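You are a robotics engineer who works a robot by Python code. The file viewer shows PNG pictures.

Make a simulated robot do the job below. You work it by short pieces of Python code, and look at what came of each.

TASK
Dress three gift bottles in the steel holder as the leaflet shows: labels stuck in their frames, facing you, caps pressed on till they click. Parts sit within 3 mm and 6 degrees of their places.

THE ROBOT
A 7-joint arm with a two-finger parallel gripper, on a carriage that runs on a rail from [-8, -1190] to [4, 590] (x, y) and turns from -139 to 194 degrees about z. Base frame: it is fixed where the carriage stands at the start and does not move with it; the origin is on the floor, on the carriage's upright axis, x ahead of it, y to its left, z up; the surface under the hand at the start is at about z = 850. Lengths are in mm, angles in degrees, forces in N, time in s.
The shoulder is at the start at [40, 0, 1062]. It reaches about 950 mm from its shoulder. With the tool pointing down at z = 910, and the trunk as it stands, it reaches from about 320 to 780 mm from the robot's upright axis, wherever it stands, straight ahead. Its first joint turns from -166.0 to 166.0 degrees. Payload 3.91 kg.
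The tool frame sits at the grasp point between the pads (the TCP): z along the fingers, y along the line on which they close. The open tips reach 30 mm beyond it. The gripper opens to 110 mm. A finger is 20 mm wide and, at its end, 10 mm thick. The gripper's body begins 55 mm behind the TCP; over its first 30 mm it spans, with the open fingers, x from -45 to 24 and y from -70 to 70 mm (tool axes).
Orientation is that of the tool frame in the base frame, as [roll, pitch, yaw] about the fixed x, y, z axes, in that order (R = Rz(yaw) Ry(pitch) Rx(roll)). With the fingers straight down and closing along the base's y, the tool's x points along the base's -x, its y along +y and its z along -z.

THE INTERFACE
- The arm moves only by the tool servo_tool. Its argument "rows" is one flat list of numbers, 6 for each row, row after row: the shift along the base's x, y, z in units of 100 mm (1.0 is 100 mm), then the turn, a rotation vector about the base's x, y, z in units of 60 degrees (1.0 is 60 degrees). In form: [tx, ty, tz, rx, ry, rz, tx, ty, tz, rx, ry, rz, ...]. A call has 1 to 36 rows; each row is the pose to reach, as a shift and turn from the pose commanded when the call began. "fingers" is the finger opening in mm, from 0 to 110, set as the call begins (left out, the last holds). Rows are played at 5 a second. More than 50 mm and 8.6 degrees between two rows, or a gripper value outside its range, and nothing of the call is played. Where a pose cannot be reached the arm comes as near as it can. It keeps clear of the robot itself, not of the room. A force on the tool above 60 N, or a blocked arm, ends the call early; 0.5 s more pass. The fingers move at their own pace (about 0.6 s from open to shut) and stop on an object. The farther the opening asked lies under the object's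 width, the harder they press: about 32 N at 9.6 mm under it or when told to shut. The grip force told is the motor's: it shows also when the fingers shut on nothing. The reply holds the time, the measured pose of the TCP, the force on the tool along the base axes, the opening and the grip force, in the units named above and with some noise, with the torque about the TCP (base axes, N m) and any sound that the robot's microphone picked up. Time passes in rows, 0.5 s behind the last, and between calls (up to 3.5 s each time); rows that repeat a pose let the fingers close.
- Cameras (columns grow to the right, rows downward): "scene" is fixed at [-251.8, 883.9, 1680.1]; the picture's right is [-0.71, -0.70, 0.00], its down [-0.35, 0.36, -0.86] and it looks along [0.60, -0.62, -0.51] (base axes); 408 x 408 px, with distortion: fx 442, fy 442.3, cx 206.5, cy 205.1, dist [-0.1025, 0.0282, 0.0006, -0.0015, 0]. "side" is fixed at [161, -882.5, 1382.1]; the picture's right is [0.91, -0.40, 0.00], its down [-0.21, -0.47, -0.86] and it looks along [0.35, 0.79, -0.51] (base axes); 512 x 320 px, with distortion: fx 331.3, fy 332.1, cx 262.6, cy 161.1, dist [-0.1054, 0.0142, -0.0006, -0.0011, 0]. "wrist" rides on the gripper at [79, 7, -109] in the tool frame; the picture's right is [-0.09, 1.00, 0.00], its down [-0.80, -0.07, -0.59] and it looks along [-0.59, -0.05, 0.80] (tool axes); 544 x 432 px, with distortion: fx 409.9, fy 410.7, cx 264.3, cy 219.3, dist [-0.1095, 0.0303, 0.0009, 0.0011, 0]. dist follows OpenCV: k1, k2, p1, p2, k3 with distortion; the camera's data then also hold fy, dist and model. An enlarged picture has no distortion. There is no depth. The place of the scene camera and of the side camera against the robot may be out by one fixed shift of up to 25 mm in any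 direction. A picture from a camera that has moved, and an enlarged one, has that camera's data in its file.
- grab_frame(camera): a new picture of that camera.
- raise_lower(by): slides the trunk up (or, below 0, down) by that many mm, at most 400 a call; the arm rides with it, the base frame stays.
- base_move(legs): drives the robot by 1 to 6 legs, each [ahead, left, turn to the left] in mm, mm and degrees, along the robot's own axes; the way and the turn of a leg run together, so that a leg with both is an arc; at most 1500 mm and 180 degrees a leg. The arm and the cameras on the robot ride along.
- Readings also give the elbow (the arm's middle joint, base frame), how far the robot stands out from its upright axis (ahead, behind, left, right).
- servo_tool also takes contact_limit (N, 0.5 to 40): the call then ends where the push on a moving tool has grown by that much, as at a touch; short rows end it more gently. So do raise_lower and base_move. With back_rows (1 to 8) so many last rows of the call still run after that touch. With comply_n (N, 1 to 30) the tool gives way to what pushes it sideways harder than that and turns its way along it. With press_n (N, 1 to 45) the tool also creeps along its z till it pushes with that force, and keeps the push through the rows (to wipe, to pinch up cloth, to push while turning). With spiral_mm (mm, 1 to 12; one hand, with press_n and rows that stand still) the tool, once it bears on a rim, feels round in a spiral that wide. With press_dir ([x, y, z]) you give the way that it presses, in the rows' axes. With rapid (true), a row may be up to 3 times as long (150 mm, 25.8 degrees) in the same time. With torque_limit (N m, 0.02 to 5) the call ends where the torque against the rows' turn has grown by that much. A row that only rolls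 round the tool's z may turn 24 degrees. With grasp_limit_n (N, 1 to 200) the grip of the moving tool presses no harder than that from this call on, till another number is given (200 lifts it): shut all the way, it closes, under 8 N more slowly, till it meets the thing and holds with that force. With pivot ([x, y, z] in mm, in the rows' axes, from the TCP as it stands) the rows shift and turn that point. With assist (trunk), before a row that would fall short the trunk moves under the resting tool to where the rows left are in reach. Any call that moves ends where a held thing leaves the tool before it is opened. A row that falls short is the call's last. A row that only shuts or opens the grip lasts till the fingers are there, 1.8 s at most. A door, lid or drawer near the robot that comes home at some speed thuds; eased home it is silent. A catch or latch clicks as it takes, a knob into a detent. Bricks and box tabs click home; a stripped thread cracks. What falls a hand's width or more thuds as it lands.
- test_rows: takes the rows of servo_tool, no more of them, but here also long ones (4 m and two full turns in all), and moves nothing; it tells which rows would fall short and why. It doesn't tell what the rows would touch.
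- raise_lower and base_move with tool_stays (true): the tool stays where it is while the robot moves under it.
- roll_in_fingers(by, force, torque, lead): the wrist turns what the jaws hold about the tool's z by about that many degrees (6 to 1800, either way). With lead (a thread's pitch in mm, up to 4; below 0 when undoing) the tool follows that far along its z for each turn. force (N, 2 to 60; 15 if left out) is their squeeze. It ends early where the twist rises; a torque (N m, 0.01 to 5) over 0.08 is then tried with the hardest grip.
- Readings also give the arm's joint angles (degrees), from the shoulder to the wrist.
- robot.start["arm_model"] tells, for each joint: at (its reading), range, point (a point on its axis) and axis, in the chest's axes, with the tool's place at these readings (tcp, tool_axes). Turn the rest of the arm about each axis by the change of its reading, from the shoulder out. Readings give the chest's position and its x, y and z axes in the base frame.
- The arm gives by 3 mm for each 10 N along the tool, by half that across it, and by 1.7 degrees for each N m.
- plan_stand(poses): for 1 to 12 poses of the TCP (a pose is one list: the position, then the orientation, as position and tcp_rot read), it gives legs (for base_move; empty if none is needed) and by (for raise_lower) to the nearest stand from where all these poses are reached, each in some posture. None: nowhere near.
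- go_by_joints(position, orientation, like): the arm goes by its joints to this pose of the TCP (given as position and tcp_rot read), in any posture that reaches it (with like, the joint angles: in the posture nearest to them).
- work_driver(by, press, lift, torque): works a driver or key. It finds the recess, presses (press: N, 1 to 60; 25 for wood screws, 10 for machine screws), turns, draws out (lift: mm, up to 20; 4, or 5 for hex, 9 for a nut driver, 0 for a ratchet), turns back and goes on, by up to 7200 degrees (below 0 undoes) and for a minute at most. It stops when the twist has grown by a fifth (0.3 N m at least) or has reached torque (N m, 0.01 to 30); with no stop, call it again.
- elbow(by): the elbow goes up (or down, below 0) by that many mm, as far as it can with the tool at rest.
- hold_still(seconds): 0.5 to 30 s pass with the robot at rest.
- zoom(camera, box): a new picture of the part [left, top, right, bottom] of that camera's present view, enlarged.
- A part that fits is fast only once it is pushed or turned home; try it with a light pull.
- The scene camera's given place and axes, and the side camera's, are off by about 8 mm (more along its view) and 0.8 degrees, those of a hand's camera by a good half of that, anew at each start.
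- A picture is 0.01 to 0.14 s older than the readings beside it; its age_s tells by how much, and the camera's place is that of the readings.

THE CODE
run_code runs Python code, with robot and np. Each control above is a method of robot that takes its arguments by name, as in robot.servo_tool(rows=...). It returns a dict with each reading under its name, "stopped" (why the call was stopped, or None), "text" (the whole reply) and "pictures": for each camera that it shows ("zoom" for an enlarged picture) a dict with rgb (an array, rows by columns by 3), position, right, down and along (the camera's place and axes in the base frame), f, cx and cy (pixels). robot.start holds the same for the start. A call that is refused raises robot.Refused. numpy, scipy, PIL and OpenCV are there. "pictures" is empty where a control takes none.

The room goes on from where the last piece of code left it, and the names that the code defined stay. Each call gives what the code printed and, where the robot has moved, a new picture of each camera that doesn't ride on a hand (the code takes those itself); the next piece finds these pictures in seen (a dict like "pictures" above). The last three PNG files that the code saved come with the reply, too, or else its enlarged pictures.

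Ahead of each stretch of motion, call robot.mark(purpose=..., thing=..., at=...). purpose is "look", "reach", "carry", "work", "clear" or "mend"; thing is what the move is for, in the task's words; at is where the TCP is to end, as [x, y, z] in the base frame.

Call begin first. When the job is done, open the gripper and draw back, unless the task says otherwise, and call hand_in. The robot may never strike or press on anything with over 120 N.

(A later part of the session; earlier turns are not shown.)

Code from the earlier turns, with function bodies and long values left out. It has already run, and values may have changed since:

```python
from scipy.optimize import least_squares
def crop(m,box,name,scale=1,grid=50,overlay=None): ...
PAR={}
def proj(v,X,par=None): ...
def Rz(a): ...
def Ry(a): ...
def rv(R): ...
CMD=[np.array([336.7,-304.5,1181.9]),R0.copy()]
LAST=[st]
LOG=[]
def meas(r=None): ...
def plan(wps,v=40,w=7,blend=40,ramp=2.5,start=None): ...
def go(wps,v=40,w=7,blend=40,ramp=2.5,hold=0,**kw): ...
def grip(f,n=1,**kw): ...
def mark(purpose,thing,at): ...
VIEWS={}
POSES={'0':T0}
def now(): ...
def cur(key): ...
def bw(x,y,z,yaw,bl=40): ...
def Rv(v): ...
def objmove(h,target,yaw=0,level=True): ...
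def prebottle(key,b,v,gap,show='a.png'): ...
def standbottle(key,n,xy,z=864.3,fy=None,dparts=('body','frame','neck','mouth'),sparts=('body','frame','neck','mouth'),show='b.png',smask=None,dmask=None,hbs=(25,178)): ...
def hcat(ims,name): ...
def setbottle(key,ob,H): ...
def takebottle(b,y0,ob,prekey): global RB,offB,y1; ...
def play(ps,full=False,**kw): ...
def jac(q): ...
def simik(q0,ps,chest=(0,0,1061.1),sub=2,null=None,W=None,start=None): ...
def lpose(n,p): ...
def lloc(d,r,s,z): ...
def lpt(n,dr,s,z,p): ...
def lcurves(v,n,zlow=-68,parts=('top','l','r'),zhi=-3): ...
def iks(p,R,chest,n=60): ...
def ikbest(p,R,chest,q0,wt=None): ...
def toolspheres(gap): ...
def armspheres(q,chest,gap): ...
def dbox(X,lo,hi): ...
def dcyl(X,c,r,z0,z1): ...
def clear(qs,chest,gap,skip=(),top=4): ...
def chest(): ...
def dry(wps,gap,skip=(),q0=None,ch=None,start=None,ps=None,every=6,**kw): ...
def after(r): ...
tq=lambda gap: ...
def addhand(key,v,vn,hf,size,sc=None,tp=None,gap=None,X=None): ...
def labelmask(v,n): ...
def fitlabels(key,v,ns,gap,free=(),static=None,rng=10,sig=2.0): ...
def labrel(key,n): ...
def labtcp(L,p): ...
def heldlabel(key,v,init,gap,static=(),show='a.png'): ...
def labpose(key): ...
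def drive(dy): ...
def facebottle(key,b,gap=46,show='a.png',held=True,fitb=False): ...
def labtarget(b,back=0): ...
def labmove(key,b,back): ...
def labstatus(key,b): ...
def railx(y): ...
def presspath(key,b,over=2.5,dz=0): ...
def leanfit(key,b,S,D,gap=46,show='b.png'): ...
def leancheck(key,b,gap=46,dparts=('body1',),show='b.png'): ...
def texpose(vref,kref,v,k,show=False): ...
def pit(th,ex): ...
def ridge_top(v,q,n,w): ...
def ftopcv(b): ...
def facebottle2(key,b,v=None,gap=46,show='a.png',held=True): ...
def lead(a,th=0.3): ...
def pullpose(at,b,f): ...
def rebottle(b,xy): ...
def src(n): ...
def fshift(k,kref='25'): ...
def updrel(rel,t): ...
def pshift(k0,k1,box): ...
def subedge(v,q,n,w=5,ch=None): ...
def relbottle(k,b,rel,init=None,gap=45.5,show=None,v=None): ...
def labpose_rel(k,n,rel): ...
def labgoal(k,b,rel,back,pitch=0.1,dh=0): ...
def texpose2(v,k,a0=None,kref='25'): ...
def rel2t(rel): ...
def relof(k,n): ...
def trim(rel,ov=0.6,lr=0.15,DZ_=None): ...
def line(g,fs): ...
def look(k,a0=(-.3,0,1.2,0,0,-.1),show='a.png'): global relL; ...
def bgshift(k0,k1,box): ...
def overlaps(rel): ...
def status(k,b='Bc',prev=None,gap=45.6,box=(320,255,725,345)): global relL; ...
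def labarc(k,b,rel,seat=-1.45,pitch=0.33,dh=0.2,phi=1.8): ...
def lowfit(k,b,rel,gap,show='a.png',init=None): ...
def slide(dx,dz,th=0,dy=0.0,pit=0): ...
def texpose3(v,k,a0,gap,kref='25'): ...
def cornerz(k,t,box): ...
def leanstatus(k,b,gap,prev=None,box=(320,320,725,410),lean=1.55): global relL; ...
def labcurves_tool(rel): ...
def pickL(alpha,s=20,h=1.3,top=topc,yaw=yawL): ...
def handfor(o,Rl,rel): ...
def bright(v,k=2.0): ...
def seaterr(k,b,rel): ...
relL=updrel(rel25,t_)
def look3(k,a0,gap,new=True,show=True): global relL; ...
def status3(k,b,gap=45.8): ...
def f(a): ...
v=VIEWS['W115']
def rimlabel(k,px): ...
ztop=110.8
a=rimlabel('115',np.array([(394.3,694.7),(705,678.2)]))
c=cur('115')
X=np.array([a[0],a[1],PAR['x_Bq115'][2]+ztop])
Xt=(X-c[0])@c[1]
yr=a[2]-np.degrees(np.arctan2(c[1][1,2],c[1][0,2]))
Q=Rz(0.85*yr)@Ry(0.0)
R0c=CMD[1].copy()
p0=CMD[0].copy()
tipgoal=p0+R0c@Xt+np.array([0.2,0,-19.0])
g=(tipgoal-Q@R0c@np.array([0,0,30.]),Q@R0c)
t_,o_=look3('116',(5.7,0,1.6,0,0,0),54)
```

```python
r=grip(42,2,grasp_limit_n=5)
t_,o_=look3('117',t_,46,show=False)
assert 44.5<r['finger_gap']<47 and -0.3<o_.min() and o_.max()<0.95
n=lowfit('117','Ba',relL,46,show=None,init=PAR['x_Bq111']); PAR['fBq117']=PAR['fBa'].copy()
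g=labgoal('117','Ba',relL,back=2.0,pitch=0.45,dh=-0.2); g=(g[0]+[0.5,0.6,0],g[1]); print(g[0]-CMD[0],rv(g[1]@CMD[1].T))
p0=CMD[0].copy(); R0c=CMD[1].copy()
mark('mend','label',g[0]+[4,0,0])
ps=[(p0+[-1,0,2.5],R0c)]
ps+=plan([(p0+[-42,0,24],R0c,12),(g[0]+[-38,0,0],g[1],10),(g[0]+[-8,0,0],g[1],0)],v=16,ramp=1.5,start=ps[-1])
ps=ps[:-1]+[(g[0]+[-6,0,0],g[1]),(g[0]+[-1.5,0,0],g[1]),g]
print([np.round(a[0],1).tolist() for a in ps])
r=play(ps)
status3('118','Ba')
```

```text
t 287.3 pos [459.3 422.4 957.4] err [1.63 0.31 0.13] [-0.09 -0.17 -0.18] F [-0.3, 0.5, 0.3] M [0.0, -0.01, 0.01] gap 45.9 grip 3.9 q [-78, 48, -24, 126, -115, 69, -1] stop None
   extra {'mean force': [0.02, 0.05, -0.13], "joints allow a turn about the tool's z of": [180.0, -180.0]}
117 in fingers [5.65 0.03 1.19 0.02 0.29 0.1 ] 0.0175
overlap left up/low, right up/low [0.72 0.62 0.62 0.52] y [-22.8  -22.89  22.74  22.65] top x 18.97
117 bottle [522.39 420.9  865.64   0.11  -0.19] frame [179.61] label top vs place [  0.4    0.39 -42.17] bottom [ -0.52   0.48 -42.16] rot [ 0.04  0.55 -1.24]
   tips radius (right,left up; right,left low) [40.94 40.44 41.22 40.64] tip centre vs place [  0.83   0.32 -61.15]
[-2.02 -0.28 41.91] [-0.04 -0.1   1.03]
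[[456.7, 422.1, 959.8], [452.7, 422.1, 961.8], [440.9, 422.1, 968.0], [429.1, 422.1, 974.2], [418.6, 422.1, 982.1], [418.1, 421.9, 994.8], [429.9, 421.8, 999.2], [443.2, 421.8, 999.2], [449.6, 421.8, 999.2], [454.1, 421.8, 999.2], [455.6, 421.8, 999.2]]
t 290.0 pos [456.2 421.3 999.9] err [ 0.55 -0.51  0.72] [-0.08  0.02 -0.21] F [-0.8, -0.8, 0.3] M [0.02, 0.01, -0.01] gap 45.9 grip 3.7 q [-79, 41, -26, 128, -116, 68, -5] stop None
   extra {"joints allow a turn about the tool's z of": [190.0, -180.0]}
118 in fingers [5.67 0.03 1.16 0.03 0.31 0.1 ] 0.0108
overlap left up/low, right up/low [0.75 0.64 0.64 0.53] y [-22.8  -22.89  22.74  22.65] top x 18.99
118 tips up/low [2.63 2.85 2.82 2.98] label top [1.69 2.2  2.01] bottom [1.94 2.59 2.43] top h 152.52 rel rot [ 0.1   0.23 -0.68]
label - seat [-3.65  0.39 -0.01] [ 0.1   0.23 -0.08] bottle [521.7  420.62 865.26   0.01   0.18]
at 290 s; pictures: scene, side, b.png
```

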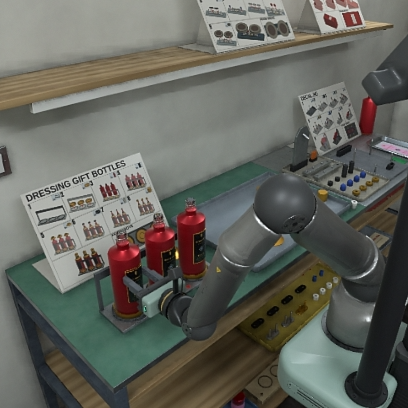

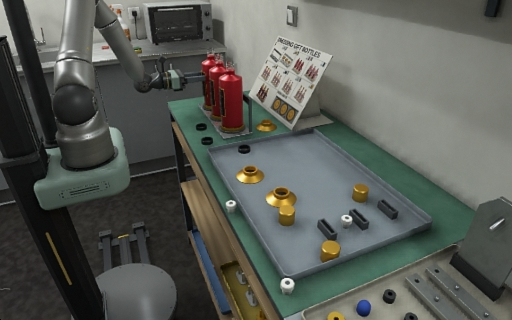

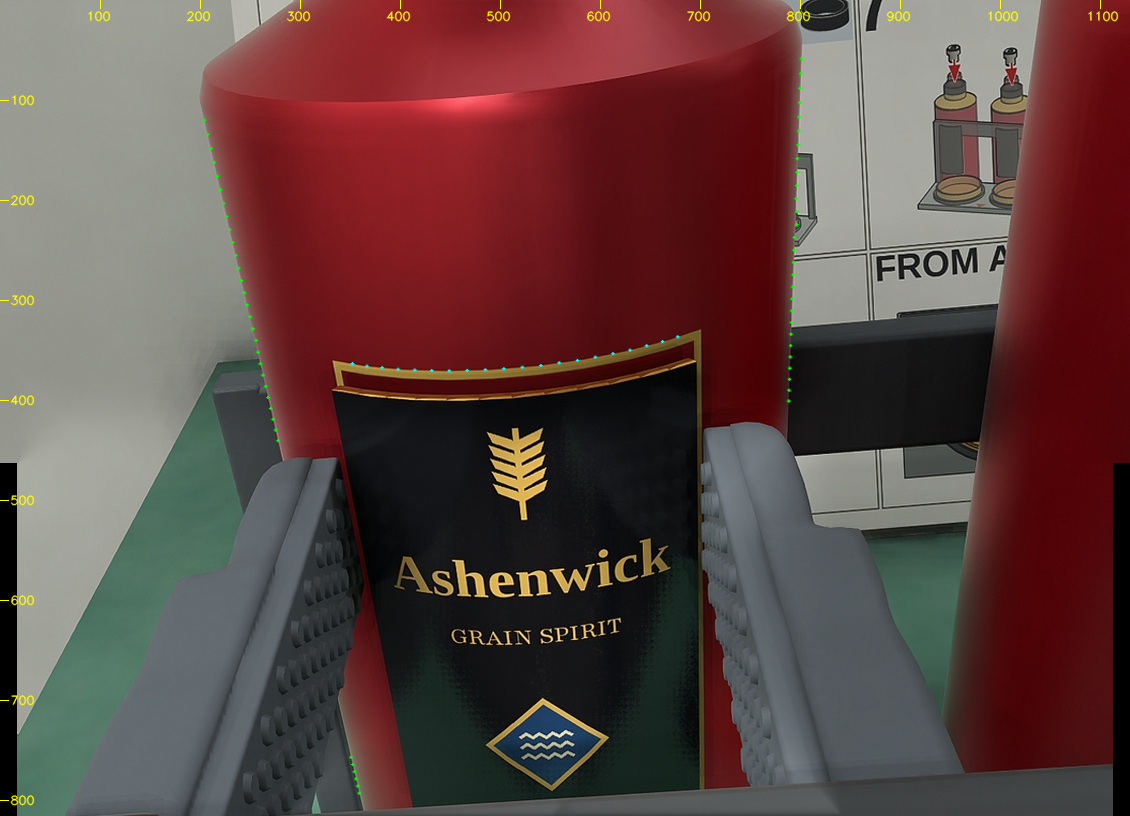

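```python
p0=CMD[0].copy(); R0c=CMD[1].copy()
mark('work','label',p0+[5.3,0,0])
r=play([(p0+[d_,-0.03*d_,0],R0c) for d_ in (1.9,3.4,4.4,5.0,5.3,5.3,5.3,5.3)],grasp_limit_n=2)
status3('119','Ba')
```

```text
t 291.7 pos [460.7 421.6 999.3] err [-0.25 -0.05  0.12] [-0.07  0.12 -0.31] F [-1.4, -0.4, 0.4] M [0.0, 0.04, 0.0] gap 45.9 grip 4.3 q [-78, 41, -26, 128, -117, 68, -5] stop None
   extra {'mean force': [-1.58, 0.08, 0.04], "joints allow a turn about the tool's z of": [190.0, -180.0]}
119 in fingers [5.66 0.03 1.15 0.01 0.11 0.09] 0.0116
overlap left up/low, right up/low [0.74 0.7  0.65 0.61] y [-22.81 -22.89  22.74  22.66] top x 18.99
119 tips up/low [-0.46 -0.15 -0.33 -0.09] label top [-1.42 -1.46 -1.01] bottom [-1.18 -1.1  -0.65] top h 151.78 rel rot [ 0.07  0.21 -0.72]
label - seat [ 0.01  0.43 -0.76] [ 0.07  0.21 -0.12] bottle [522.18 420.64 865.58   0.07   0.47]
at 292 s; pictures: scene, side, b.png
```

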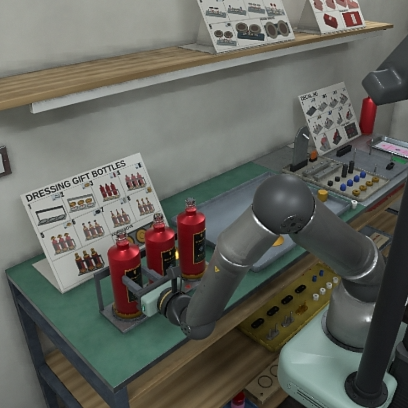

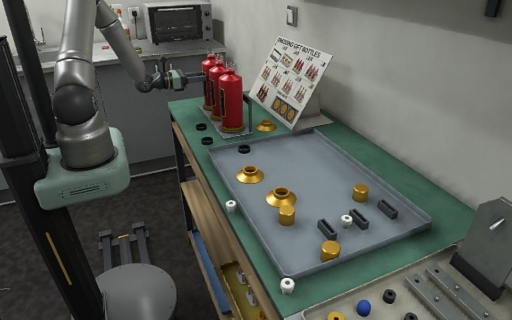

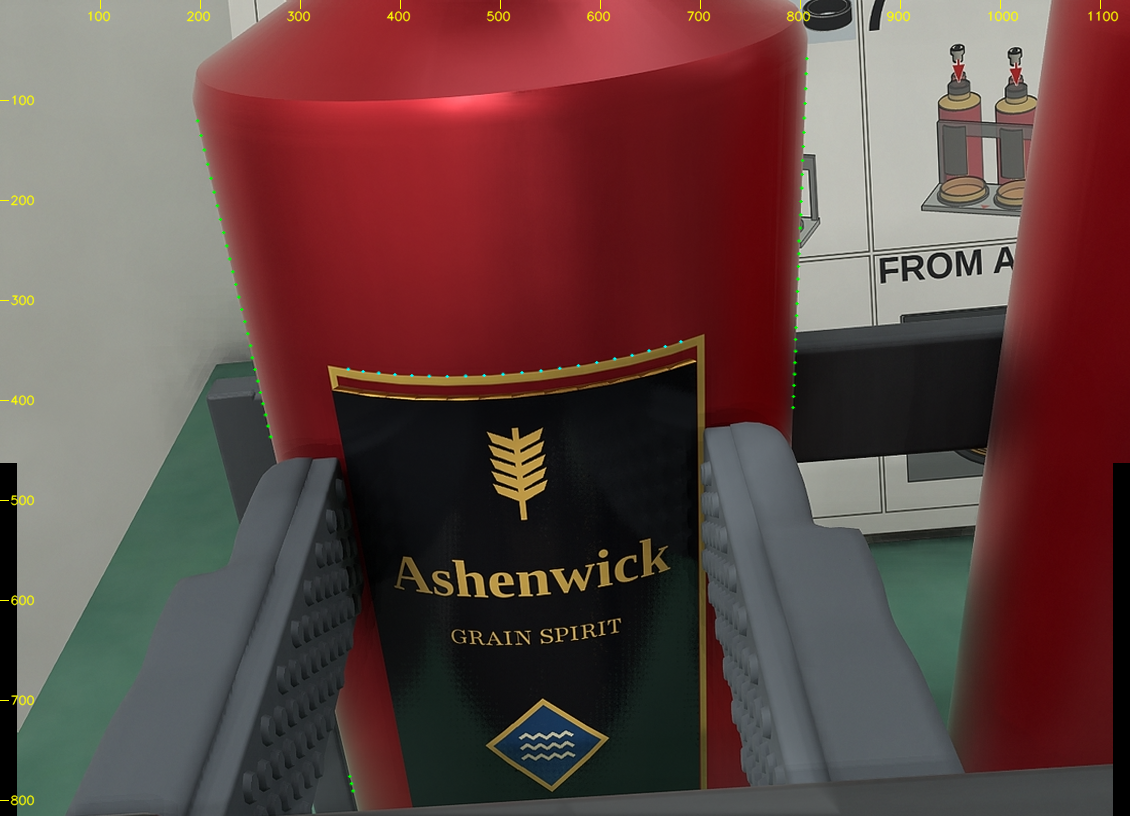

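```python
p0=CMD[0].copy(); R0c=CMD[1].copy()
r=play([(p0+[d_,0,0],R0c) for d_ in (0.7,0.7,0.7,0.7)])
status3('120','Ba')
```

```text
t 292.6 pos [462.  421.  999.1] err [ 0.35 -0.65 -0.08] [-0.09  0.12 -0.11] F [-2.4, -0.2, 1.7] M [0.03, -0.03, 0.0] gap 45.9 grip 4.5 q [-78, 41, -26, 127, -117, 68, -5] stop None
   extra {'mean force': [-1.85, 0.15, 0.51], "joints allow a turn about the tool's z of": [190.0, -180.0]}
120 in fingers [ 5.68  0.02  1.12  0.   -0.05  0.07] 0.0108
overlap left up/low, right up/low [0.75 0.76 0.66 0.68] y [-22.81 -22.89  22.73  22.66] top x 19.0
120 tips up/low [-0.47 -0.17 -0.39 -0.14] label top [-1.42 -1.47 -1.02] bottom [-1.18 -1.09 -0.63] top h 151.78 rel rot [ 0.08  0.23 -0.63]
label - seat [ 0.01  0.37 -0.76] [ 0.08  0.23 -0.03] bottle [522.76 420.5  865.56  -0.     0.59]
at 293 s; pictures: scene, side, b.png
```

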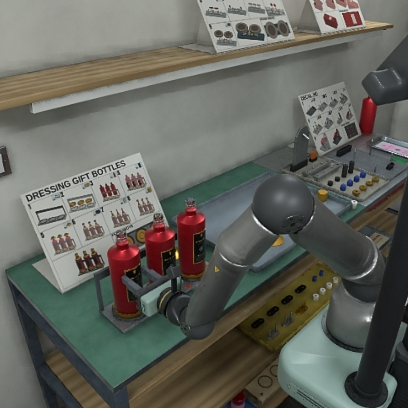

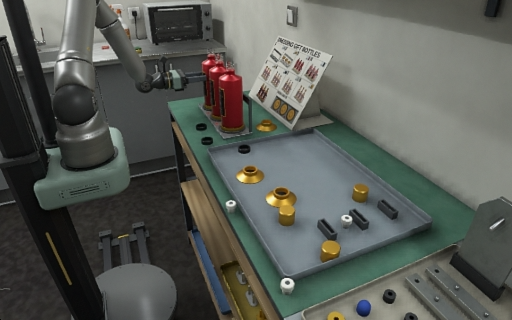

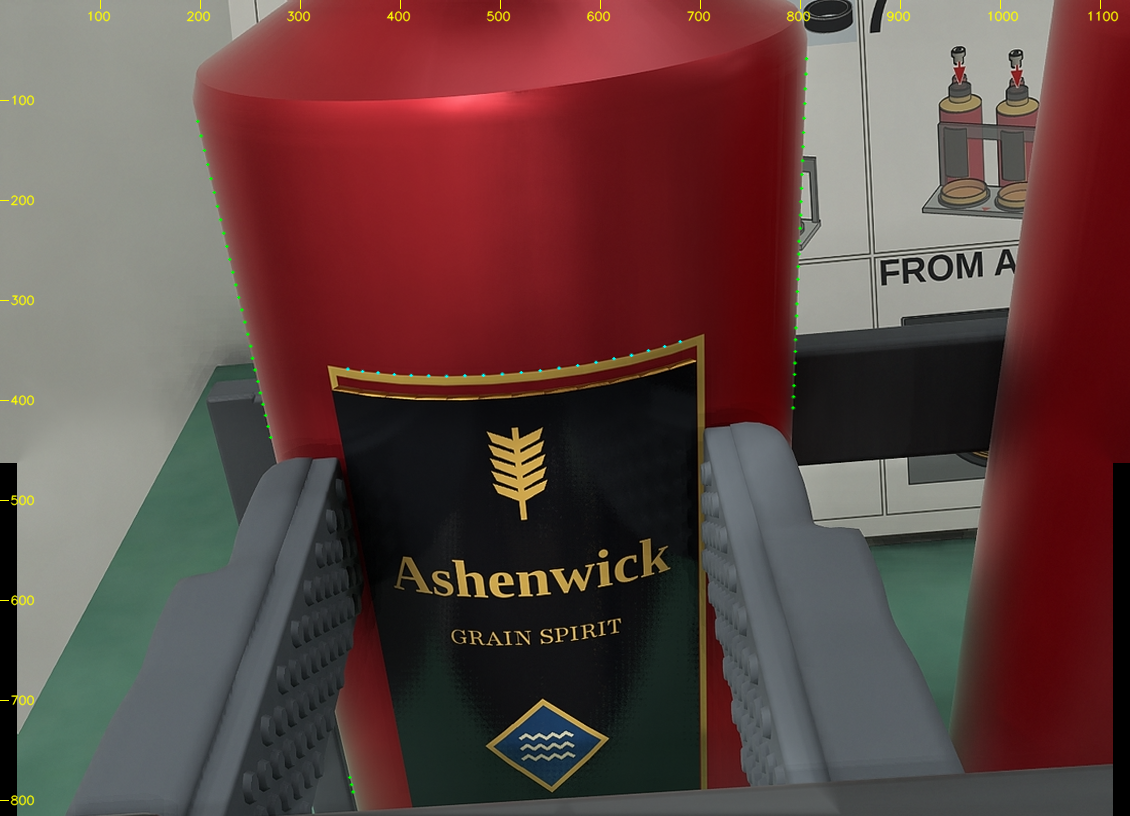

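```python
p0=CMD[0].copy(); R0c=CMD[1].copy()
r=play([(p0+[d_,0,0],R0c) for d_ in (-0.7,-1.1,-1.1)])
status3('121','Ba')
```

```text
t 293.5 pos [461.1 420.3 999. ] err [ 0.55 -1.35 -0.18] [-0.08  0.12 -0.31] F [-1.0, 1.0, -0.6] M [-0.02, 0.01, 0.04] gap 45.9 grip 3.9 q [-78, 41, -26, 128, -117, 68, -5] stop None
   extra {"joints allow a turn about the tool's z of": [190.0, -180.0]}
121 in fingers [5.67 0.02 1.08 0.09 0.26 0.1 ] 0.011
overlap left up/low, right up/low [0.85 0.76 0.69 0.6 ] y [-22.81 -22.9   22.73  22.65] top x 18.99
121 tips up/low [-0.14 -0.45  0.01 -0.33] label top [-1.07 -1.37 -1.22] bottom [-0.9  -1.02 -0.8 ] top h 152.11 rel rot [ 0.13  0.21 -0.65]
label - seat [-0.09 -0.1  -0.43] [ 0.14  0.21 -0.05] bottle [522.74 420.51 865.37  -0.01   0.28]
at 293 s; pictures: scene, side, b.png
```

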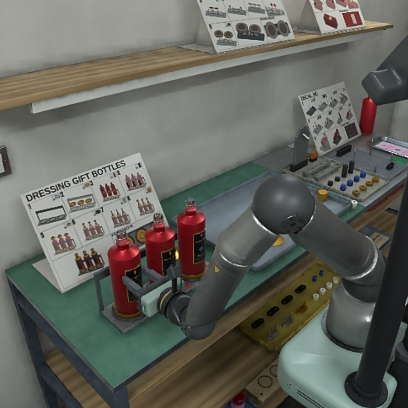

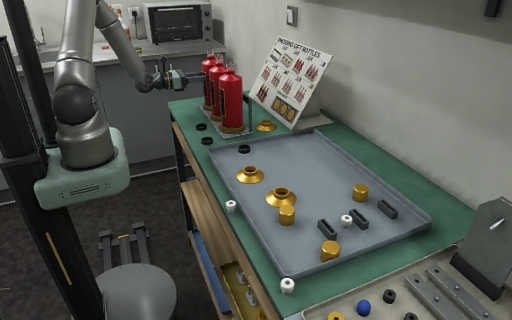

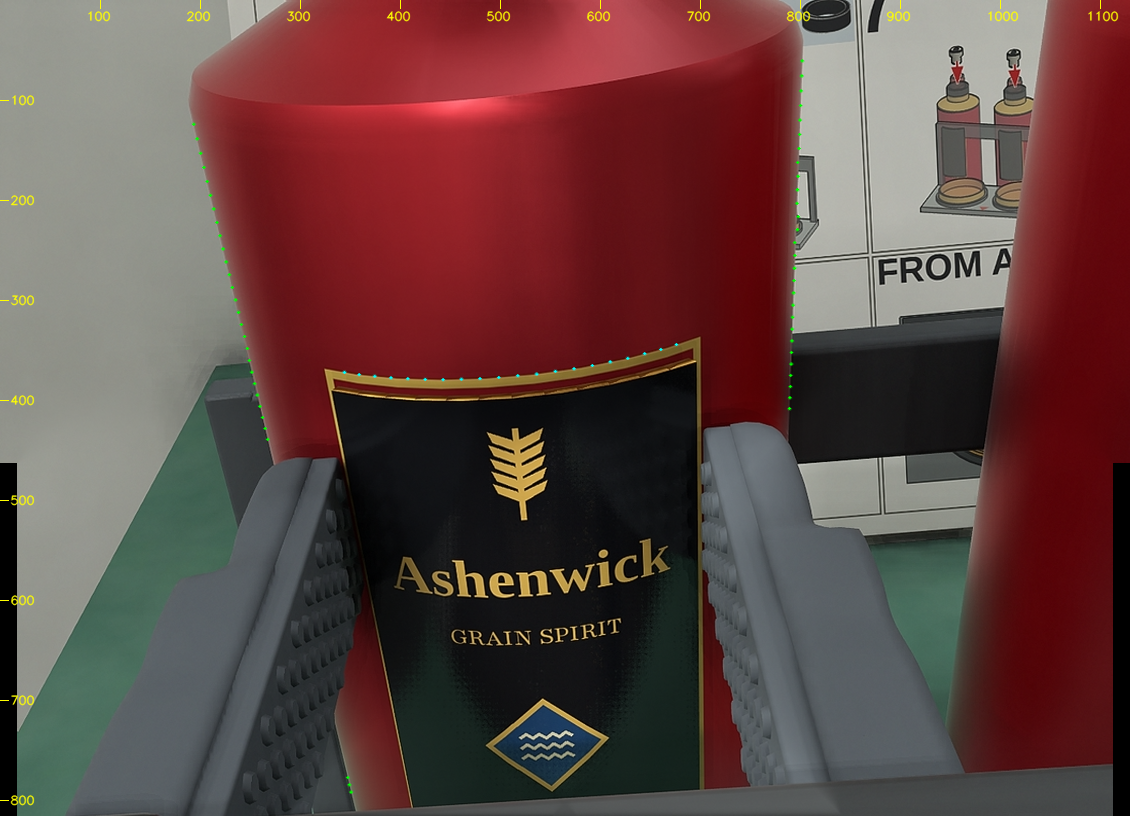

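```python
g=labgoal('121','Ba',relL,back=2.3,pitch=0.3,dh=0.1); g=(g[0]+[-0.3,-0.1,0],g[1]); print(g[0]-CMD[0],rv(g[1]@CMD[1].T))
p0=CMD[0].copy(); R0c=CMD[1].copy()
mark('mend','label',g[0]+[4,0,0])
ps=[(p0+[-2,0,0],R0c),(p0+[-10,0,0],R0c),(p0+[-26,0,0],R0c),(g[0]+[-36,0,0],g[1]),(g[0]+[-32,0,0],g[1]),(g[0]+[-18,0,0],g[1]),(g[0]+[-6.5,0,0],g[1]),(g[0]+[-1.5,0,0],g[1]),g]
r=play(ps,grasp_limit_n=3)
status3('122','Ba')
```

```text
[-3.99 -0.03  0.6 ] [-0.13  0.09  0.05]
t 295.5 pos [ 458.4  421.4 1000.1] err [ 1.84 -0.22  0.32] [ 0.03  0.02 -0.46] F [0.1, 1.1, 0.2] M [-0.01, 0.01, -0.02] gap 45.9 grip 4.2 q [-79, 41, -26, 128, -116, 68, -5] stop None
   extra {"joints allow a turn about the tool's z of": [190.0, -180.0]}
122 in fingers [5.66 0.03 1.09 0.1  0.25 0.09] 0.0109
overlap left up/low, right up/low [0.84 0.75 0.68 0.59] y [-22.8  -22.89  22.74  22.66] top x 18.98
122 tips up/low [2.07 2.67 2.24 2.8 ] label top [1.16 1.82 1.9 ] bottom [1.43 2.25 2.36] top h 152.91 rel rot [ 0.11  0.25 -0.72]
label - seat [-3.26  0.81  0.38] [ 0.11  0.25 -0.12] bottle [522.47 420.1  865.27  -0.01   0.27]
at 295 s; pictures: scene, side, b.png
```

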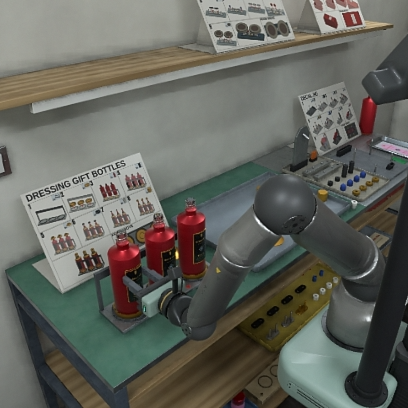

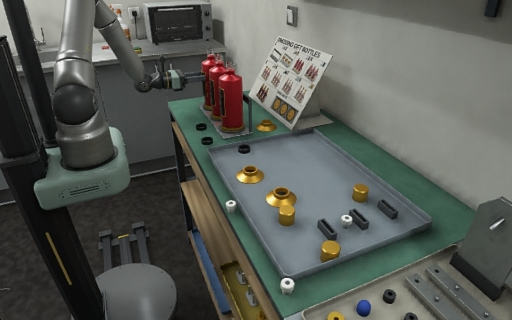

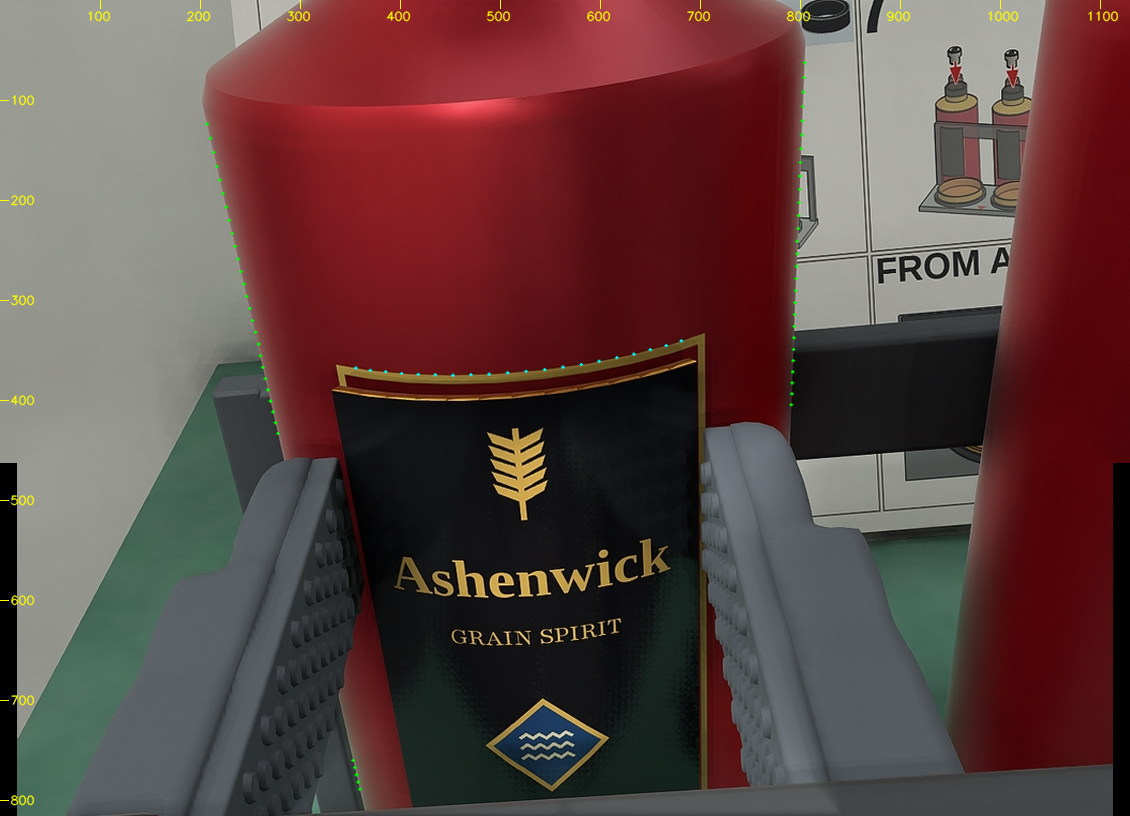

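```python
p0=CMD[0].copy(); R0c=CMD[1].copy()
r=play(line((p0+[1.2,-0.45,0],R0c),(0.6,1)))
status3('123','Ba')
```

```text
t 296.0 pos [ 460.2  421.1 1000. ] err [ 2.44 -0.07  0.22] [-0.01  0.12 -0.46] F [0.6, 0.0, 0.8] M [0.02, 0.03, 0.0] gap 45.9 grip 3.5 q [-79, 41, -26, 128, -116, 68, -5] stop None
   extra {"joints allow a turn about the tool's z of": [190.0, -180.0]}
123 in fingers [5.66 0.03 1.1  0.1  0.25 0.09] 0.0109
overlap left up/low, right up/low [0.84 0.75 0.67 0.58] y [-22.8  -22.89  22.74  22.66] top x 18.98
123 tips up/low [0.74 1.4  0.91 1.52] label top [-0.19  0.26  0.62] bottom [0.08 0.68 1.05] top h 152.8 rel rot [ 0.1   0.25 -0.73]
label - seat [-1.7   0.84  0.26] [ 0.1   0.25 -0.13] bottle [522.02 419.81 865.49   0.02   0.35]
at 296 s; pictures: scene, side, b.png
```

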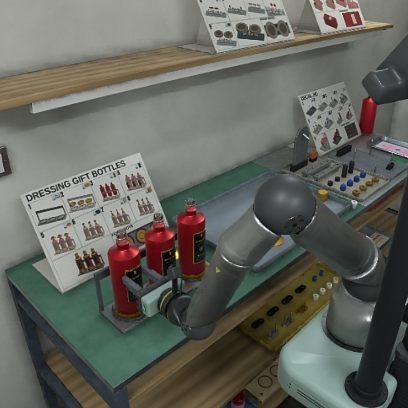

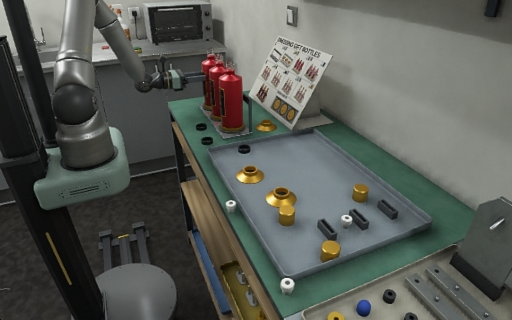

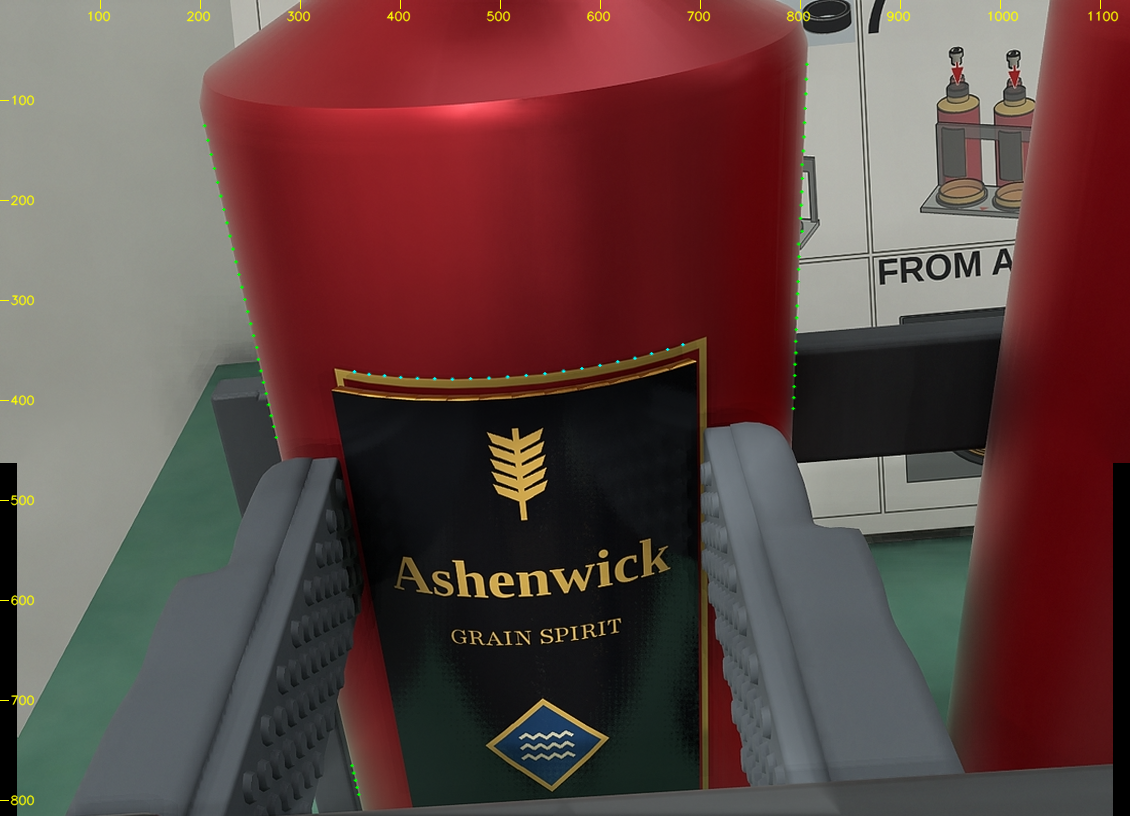

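```python
p0=CMD[0].copy(); R0c=CMD[1].copy()
r=play([(p0+[0.0,-0.35,0],R0c)]*2)
status3('124','Ba')
```

```text
t 296.5 pos [ 457.7  421.7 1000.1] err [-0.06  0.88  0.32] [ 0.03  0.02 -0.16] F [0.1, -0.2, -0.7] M [0.01, 0.0, 0.02] gap 45.9 grip 4.2 q [-79, 41, -26, 128, -116, 68, -5] stop None
   extra {"joints allow a turn about the tool's z of": [190.0, -180.0]}
124 in fingers [5.66 0.03 1.09 0.1  0.25 0.09] 0.0111
overlap left up/low, right up/low [0.84 0.75 0.68 0.59] y [-22.81 -22.89  22.74  22.65] top x 18.98
124 tips up/low [1.71 1.61 1.89 1.74] label top [0.78 0.97 0.84] bottom [1.08 1.43 1.31] top h 152.8 rel rot [ 0.1   0.27 -0.49]
label - seat [-2.43  0.01  0.26] [0.1  0.27 0.11] bottle [522.38 420.47 865.52  -0.02   0.23]
at 297 s; pictures: scene, side, b.png
```

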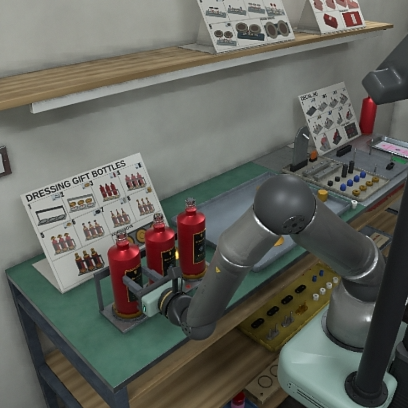

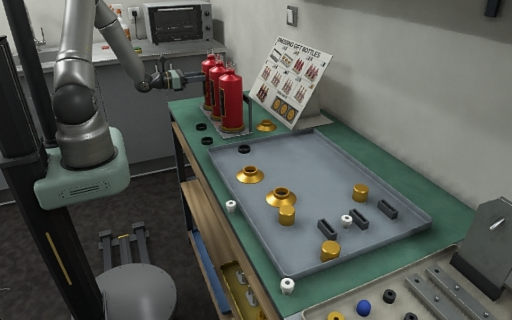

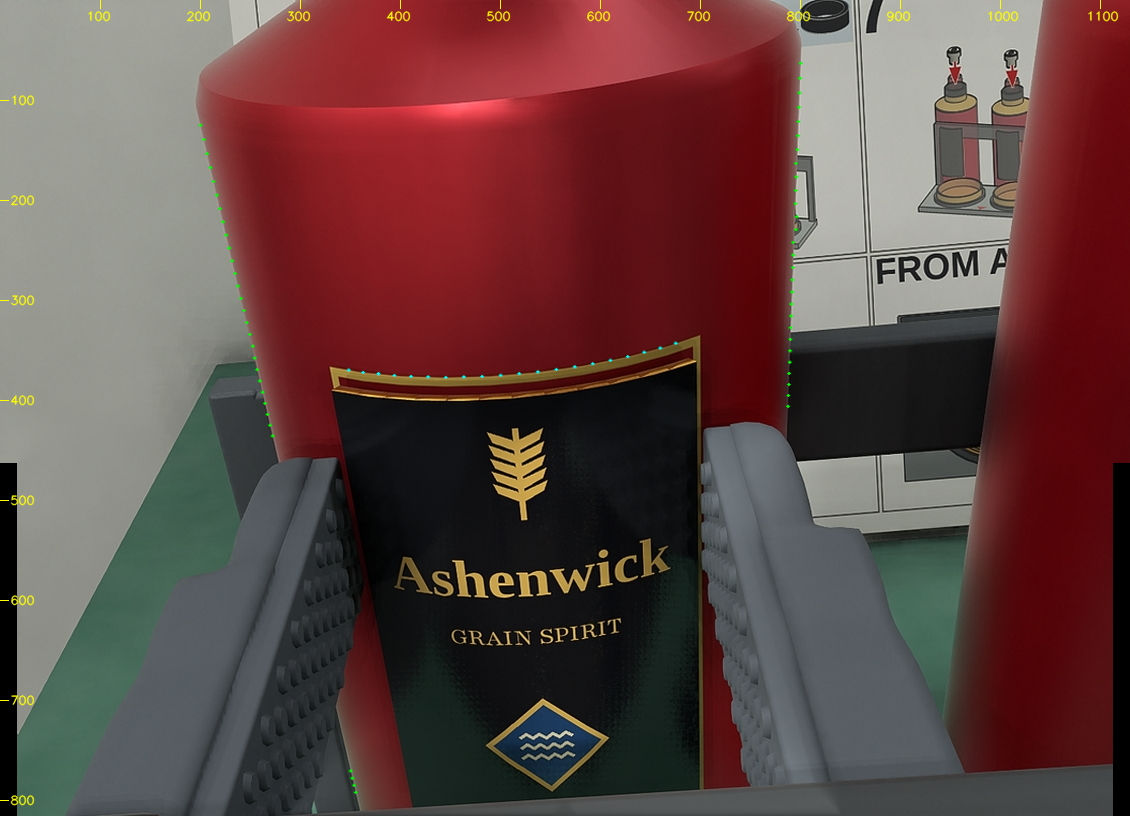

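```python
p0=CMD[0].copy(); R0c=CMD[1].copy()
mark('work','label',p0+[3.7,0,0])
r=play([(p0+[d_,-0.25,0],R0c) for d_ in (1.2,2.4,3.3,3.7,3.7,3.7,3.7)],grasp_limit_n=2)
status3('125','Ba')
```

```text
t 298.0 pos [ 461.6  419.6 1000.6] err [ 0.14 -0.97  0.82] [ 0.03  0.02 -0.26] F [-1.0, 0.0, -1.0] M [-0.05, -0.01, 0.0] gap 45.9 grip 3.5 q [-79, 41, -26, 128, -117, 68, -5] stop None
   extra {'mean force': [-1.58, 0.19, -0.5], "joints allow a turn about the tool's z of": [190.0, -180.0]}
125 in fingers [5.66 0.02 1.11 0.05 0.   0.08] 0.0111
overlap left up/low, right up/low [0.78 0.78 0.66 0.66] y [-22.81 -22.89  22.73  22.65] top x 18.98
125 tips up/low [-0.02 -0.6   0.08 -0.56] label top [-0.99 -1.45 -1.41] bottom [-0.71 -1.06 -1.05] top h 153.51 rel rot [ 0.05  0.23 -0.65]
label - seat [-0.01 -0.34  0.97] [ 0.05  0.23 -0.05] bottle [522.66 419.96 864.86   0.05   0.52]
at 298 s; pictures: scene, side, b.png
```

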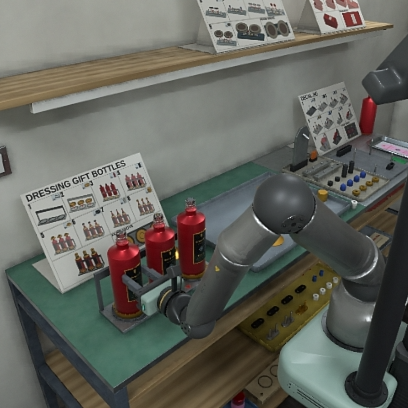

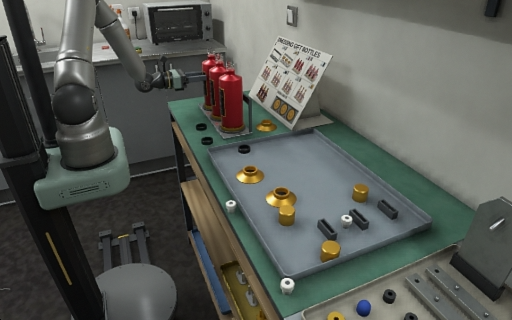

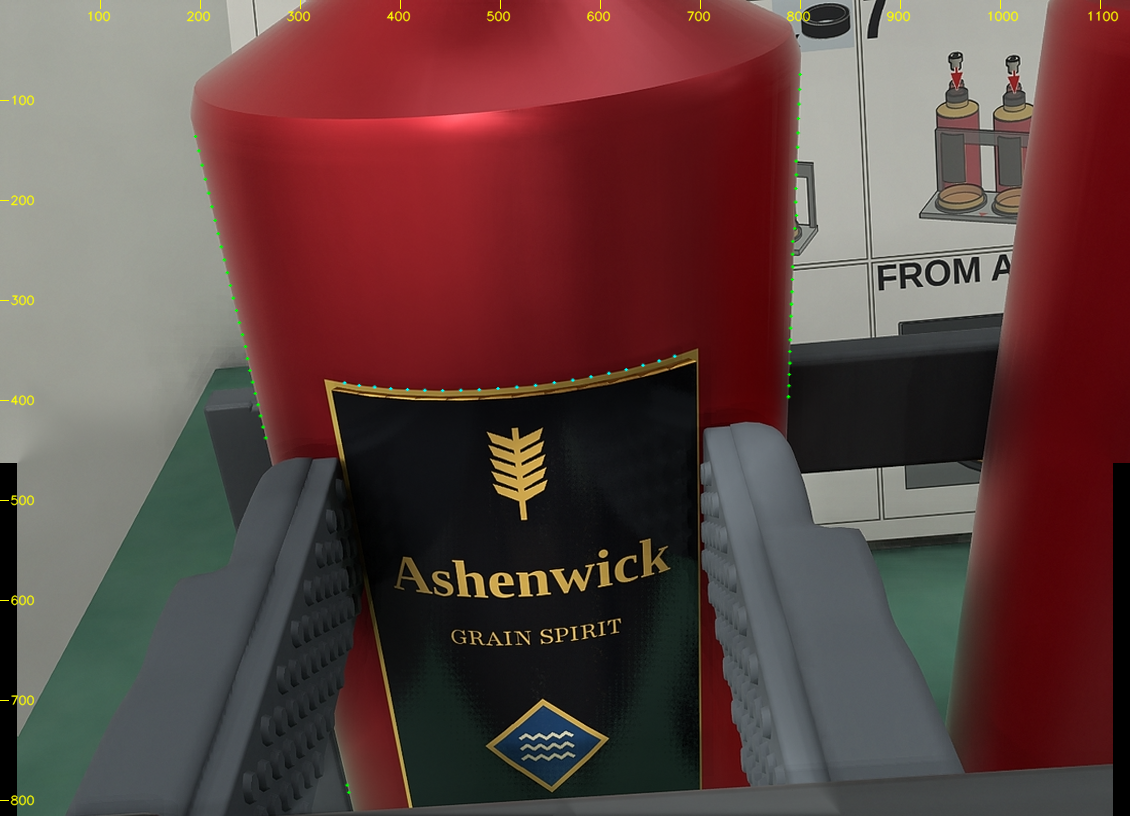

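```python
p0=CMD[0].copy(); R0c=CMD[1].copy()
r=play([(p0+[0.6,0,0],R0c)]*3)
status3('126','Ba')
```

```text
t 298.7 pos [ 461.9  420.4 1000.5] err [-0.16 -0.17  0.72] [-0.02  0.11 -0.36] F [-0.4, -0.3, 0.1] M [0.0, 0.0, 0.0] gap 45.9 grip 4.1 q [-79, 41, -26, 128, -117, 68, -5] stop None
   extra {'mean force': [-1.13, 0.28, 0.01], "joints allow a turn about the tool's z of": [190.0, -180.0]}
126 in fingers [5.66 0.02 1.1  0.05 0.03 0.07] 0.0112
overlap left up/low, right up/low [0.79 0.78 0.67 0.66] y [-22.81 -22.89  22.73  22.66] top x 18.99
126 tips up/low [ 0.04 -0.53  0.17 -0.49] label top [-0.92 -1.36 -1.34] bottom [-0.56 -0.92 -0.98] top h 152.62 rel rot [ 0.    0.26 -0.67]
label - seat [-0.1  -0.33  0.07] [ 0.    0.26 -0.07] bottle [523.17 420.31 865.71   0.06   0.51]
at 299 s; pictures: scene, side, b.png
```

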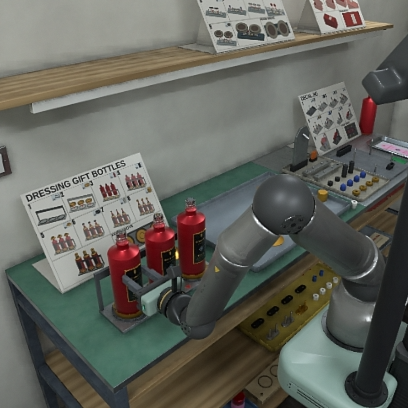

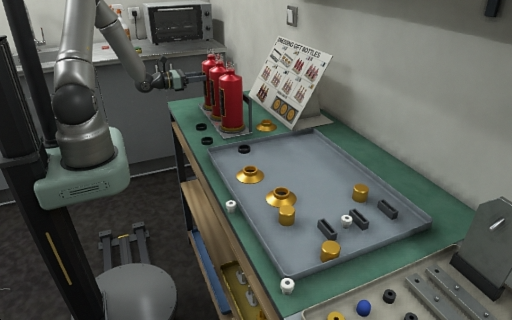

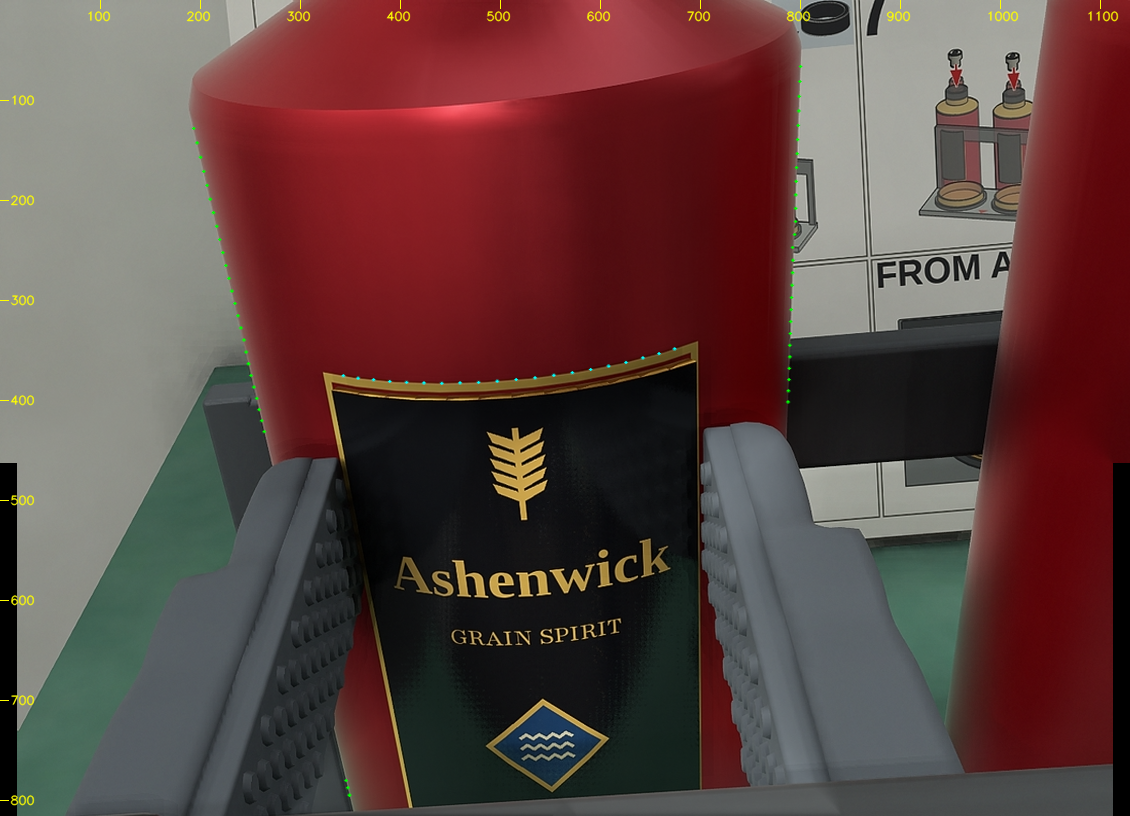

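```python
np.set_printoptions(linewidth=200,precision=3,suppress=True)
for i,(c_,r_) in list(enumerate(LOG))[139:]:
    print(i,np.round(c_[0],2),r_['joint angles'],r_['chest position'],r_['position'] if 'position' in r_ else '')
print(LAST[0]['text'][:1500])
```

```text
139 [ 688.15 -414.9   938.6 ] [-57.3, 63.8, -29.7, 89.4, -126.2, 51.4, -5.7] [-5.5, -757.7, 1062.1] [688.8, -415.6, 939.4]
140 [ 422.  -422.9 1006.5] [-83.3, 39.2, -25.3, 129.2, -112.7, 69.9, -6.7] [-5.4, -757.7, 1061.9] [422.2, -422.2, 1008.2]
141 [ 456.43  421.99 1006.65] [-79.9, 40.3, -26.6, 127.7, -115.8, 68.2, -5.7] [0.7, 97.4, 1061.6] [458.7, 421.8, 1006.3]
142 [ 459.93  421.85 1006.65] [-79.6, 40.4, -26.7, 127.5, -116.2, 68.0, -5.6] [0.6, 97.4, 1061.6] [459.6, 420.6, 1006.8]
143 [ 460.73  421.85 1006.65] [-79.5, 40.4, -26.8, 127.4, -116.3, 67.9, -5.6] [0.5, 97.4, 1061.6] [460.2, 421.0, 1007.0]
144 [ 460.73  421.85 1006.65] [-79.5, 40.4, -26.8, 127.5, -116.3, 67.9, -5.6] [0.6, 97.4, 1061.6] [460.3, 421.0, 1007.0]
145 [457.73 421.55 962.15] [-78.3, 47.3, -24.6, 126.2, -115.6, 70.0, -0.4] [0.6, 97.4, 1061.6] [458.1, 420.3, 962.0]
146 [458.3  422.29 962.36] [-78.3, 47.2, -24.4, 125.5, -114.1, 69.5, -2.0] [0.6, 97.4, 1061.6] [459.1, 421.6, 962.6]
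147 [458.3  422.29 962.36] [-78.3, 47.1, -24.4, 125.5, -114.1, 69.5, -2.0] [0.6, 97.4, 1061.6] [459.2, 421.4, 962.7]
148 [ 455.47  421.4  1004.07] [-79.1, 40.1, -25.8, 128.2, -116.5, 68.6, -5.4] [0.6, 97.5, 1061.6] [455.9, 419.7, 1003.3]
149 [ 456.67  422.1  1004.09] [-79.0, 39.7, -25.8, 128.2, -117.0, 68.0, -5.6] [0.6, 97.4, 1061.6] [457.4, 421.3, 1005.1]
150 [ 459.97  422.1  1004.09] [-78.7, 39.9, -25.9, 128.0, -117.3, 67.8, -5.5] [0.5, 97.4, 1061.6] [460.2, 420.5, 1004.1]
151 [ 459.97  422.1  1004.09] [-78.7, 40.0, -25.9, 127.8, -117.2, 67.8, -5.6] [0.6, 97.4, 1061.6] [460.4, 422.0, 1004.0]
152 [457.67 422.09 957.27] [-78.4, 47.6, -24.6, 125.6, -114.6, 69.2, -1.0] [0.6, 97.4, 1061.5] [459.4, 422.4, 957.4]
153 [457.67 422.09 957.27] [-78.4, 47.6, -24.5, 125.6, -114.6, 69.1, -1.0] [0.6, 97.4, 1061.5] [459.3, 422.4, 957.4]
154 [455.65 421.81 999.18] [-79.0, 40.6, -25.5, 127.9, -116.3, 68.2, -5.3] [0.6, 97.4, 1061.5] [456.2, 421.3, 999.9]
155 [460.95 421.65 999.18] [-78.5, 40.8, -25.6, 127.5, -116.8, 67.9, -5.2] [0.5, 97.4, 1061.5] [460.7, 421.6, 999.3]
156 [461.65 421.65 999.18] [-78.4, 40.9, -25.7, 127.4, -116.9, 67.9, -5.2] [0.5, 97.4, 1061.5] [462.0, 421.0, 999.1]
157 [460.55 421.65 999.18] [-78.5, 40.8, -25.6, 127.6, -116.9, 68.0, -5.1] [0.5, 97.4, 1061.5] [461.1, 420.3, 999.0]
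158 [456.56 421.62 999.78] [-79.3, 40.8, -26.0, 127.7, -116.2, 67.9, -5.2] [1.1, 96.7, 1063.0] [458.4, 421.4, 1000.1]
159 [457.76 421.17 999.78] [-79.2, 40.9, -26.0, 127.6, -116.4, 67.8, -5.2] [1.2, 96.8, 1063.0] [460.2, 421.1, 1000.0]
160 [457.76 420.82 999.78] [-79.2, 40.8, -26.0, 127.8, -116.5, 67.8, -5.1] [1.1, 96.8, 1063.0] [457.7, 421.7, 1000.1]
161 [461.46 420.57 999.78] [-78.9, 40.8, -26.2, 127.6, -117.0, 67.6, -5.1] [1.0, 96.8, 1063.0] [461.6, 419.6, 1000.6]
162 [462.06 420.57 999.78] [-78.9, 41.0, -26.2, 127.6, -116.9, 67.7, -4.9] [1.0, 96.8, 1063.0] [461.9, 420.4, 1000.5]
time_s: 298.7
position: [461.9, 420.4, 1000.5]
tcp_rot: [165.3, -89.1, 13.8]
force: [-0.4, -0.3, 0.1]
mean force: [-1.13, 0.28, 0.01]
moment: [0.0, 0.0, 0.0]
finger_gap: 45.9
gripper_force: 4.1
joint angles: [-78.9, 41.0, -26.2, 127.6, -116.9, 67.7, -4.9]
elbow: [106.1, 363.4, 1327.5]
joints allow a turn about the tool's z of: [190.0, -180.0]
trunk travel left (down, up): [-507.0, 83.0]
robot x, y, heading: [5.2, 99.2, 0.7]
stands out: [495.0, 209.0, 705.0, 1499.0]
chest position: [1.0, 96.8, 1063.0]
chest axes: [[0.9999, 0.0113, 0.0001], [-0.0113, 0.9999, 0.0], [-0.0001, 0.0, 1.0]]
at 299 s; pictures: none, as the robot has not moved
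```

```python
r=play([(CMD[0].copy(),CMD[1].copy())]*3,grasp_limit_n=1)
status3('127','Ba')
```

```text
t 299.4 pos [ 461.6  420.5 1000.4] err [-0.456 -0.071  0.624] [-0.003  0.015 -0.26 ] F [-1.0, 0.6, 0.2] M [-0.07, -0.01, 0.0] gap 45.9 grip 3.2 q [-79, 41, -26, 128, -117, 68, -5] stop None
   extra {'mean force': [-1.49, 0.16, -0.28], "joints allow a turn about the tool's z of": [190.0, -180.0]}
127 in fingers [5.657 0.016 1.093 0.119 0.222 0.063] 0.0108
overlap left up/low, right up/low [0.85 0.77 0.67 0.59] y [-22.82 -22.89  22.73  22.65] top x 18.98
127 tips up/low [-0.13 -0.58  0.04 -0.48] label top [-1.09 -1.46 -1.34] bottom [-0.78 -1.07 -1.  ] top h 152.67 rel rot [ 0.013  0.233 -0.531]
label - seat [ 0.004 -0.254  0.126] [0.014 0.233 0.069] bottle [523.414 420.298 865.748   0.05    0.294]
at 299 s; pictures: scene, side, b.png
```

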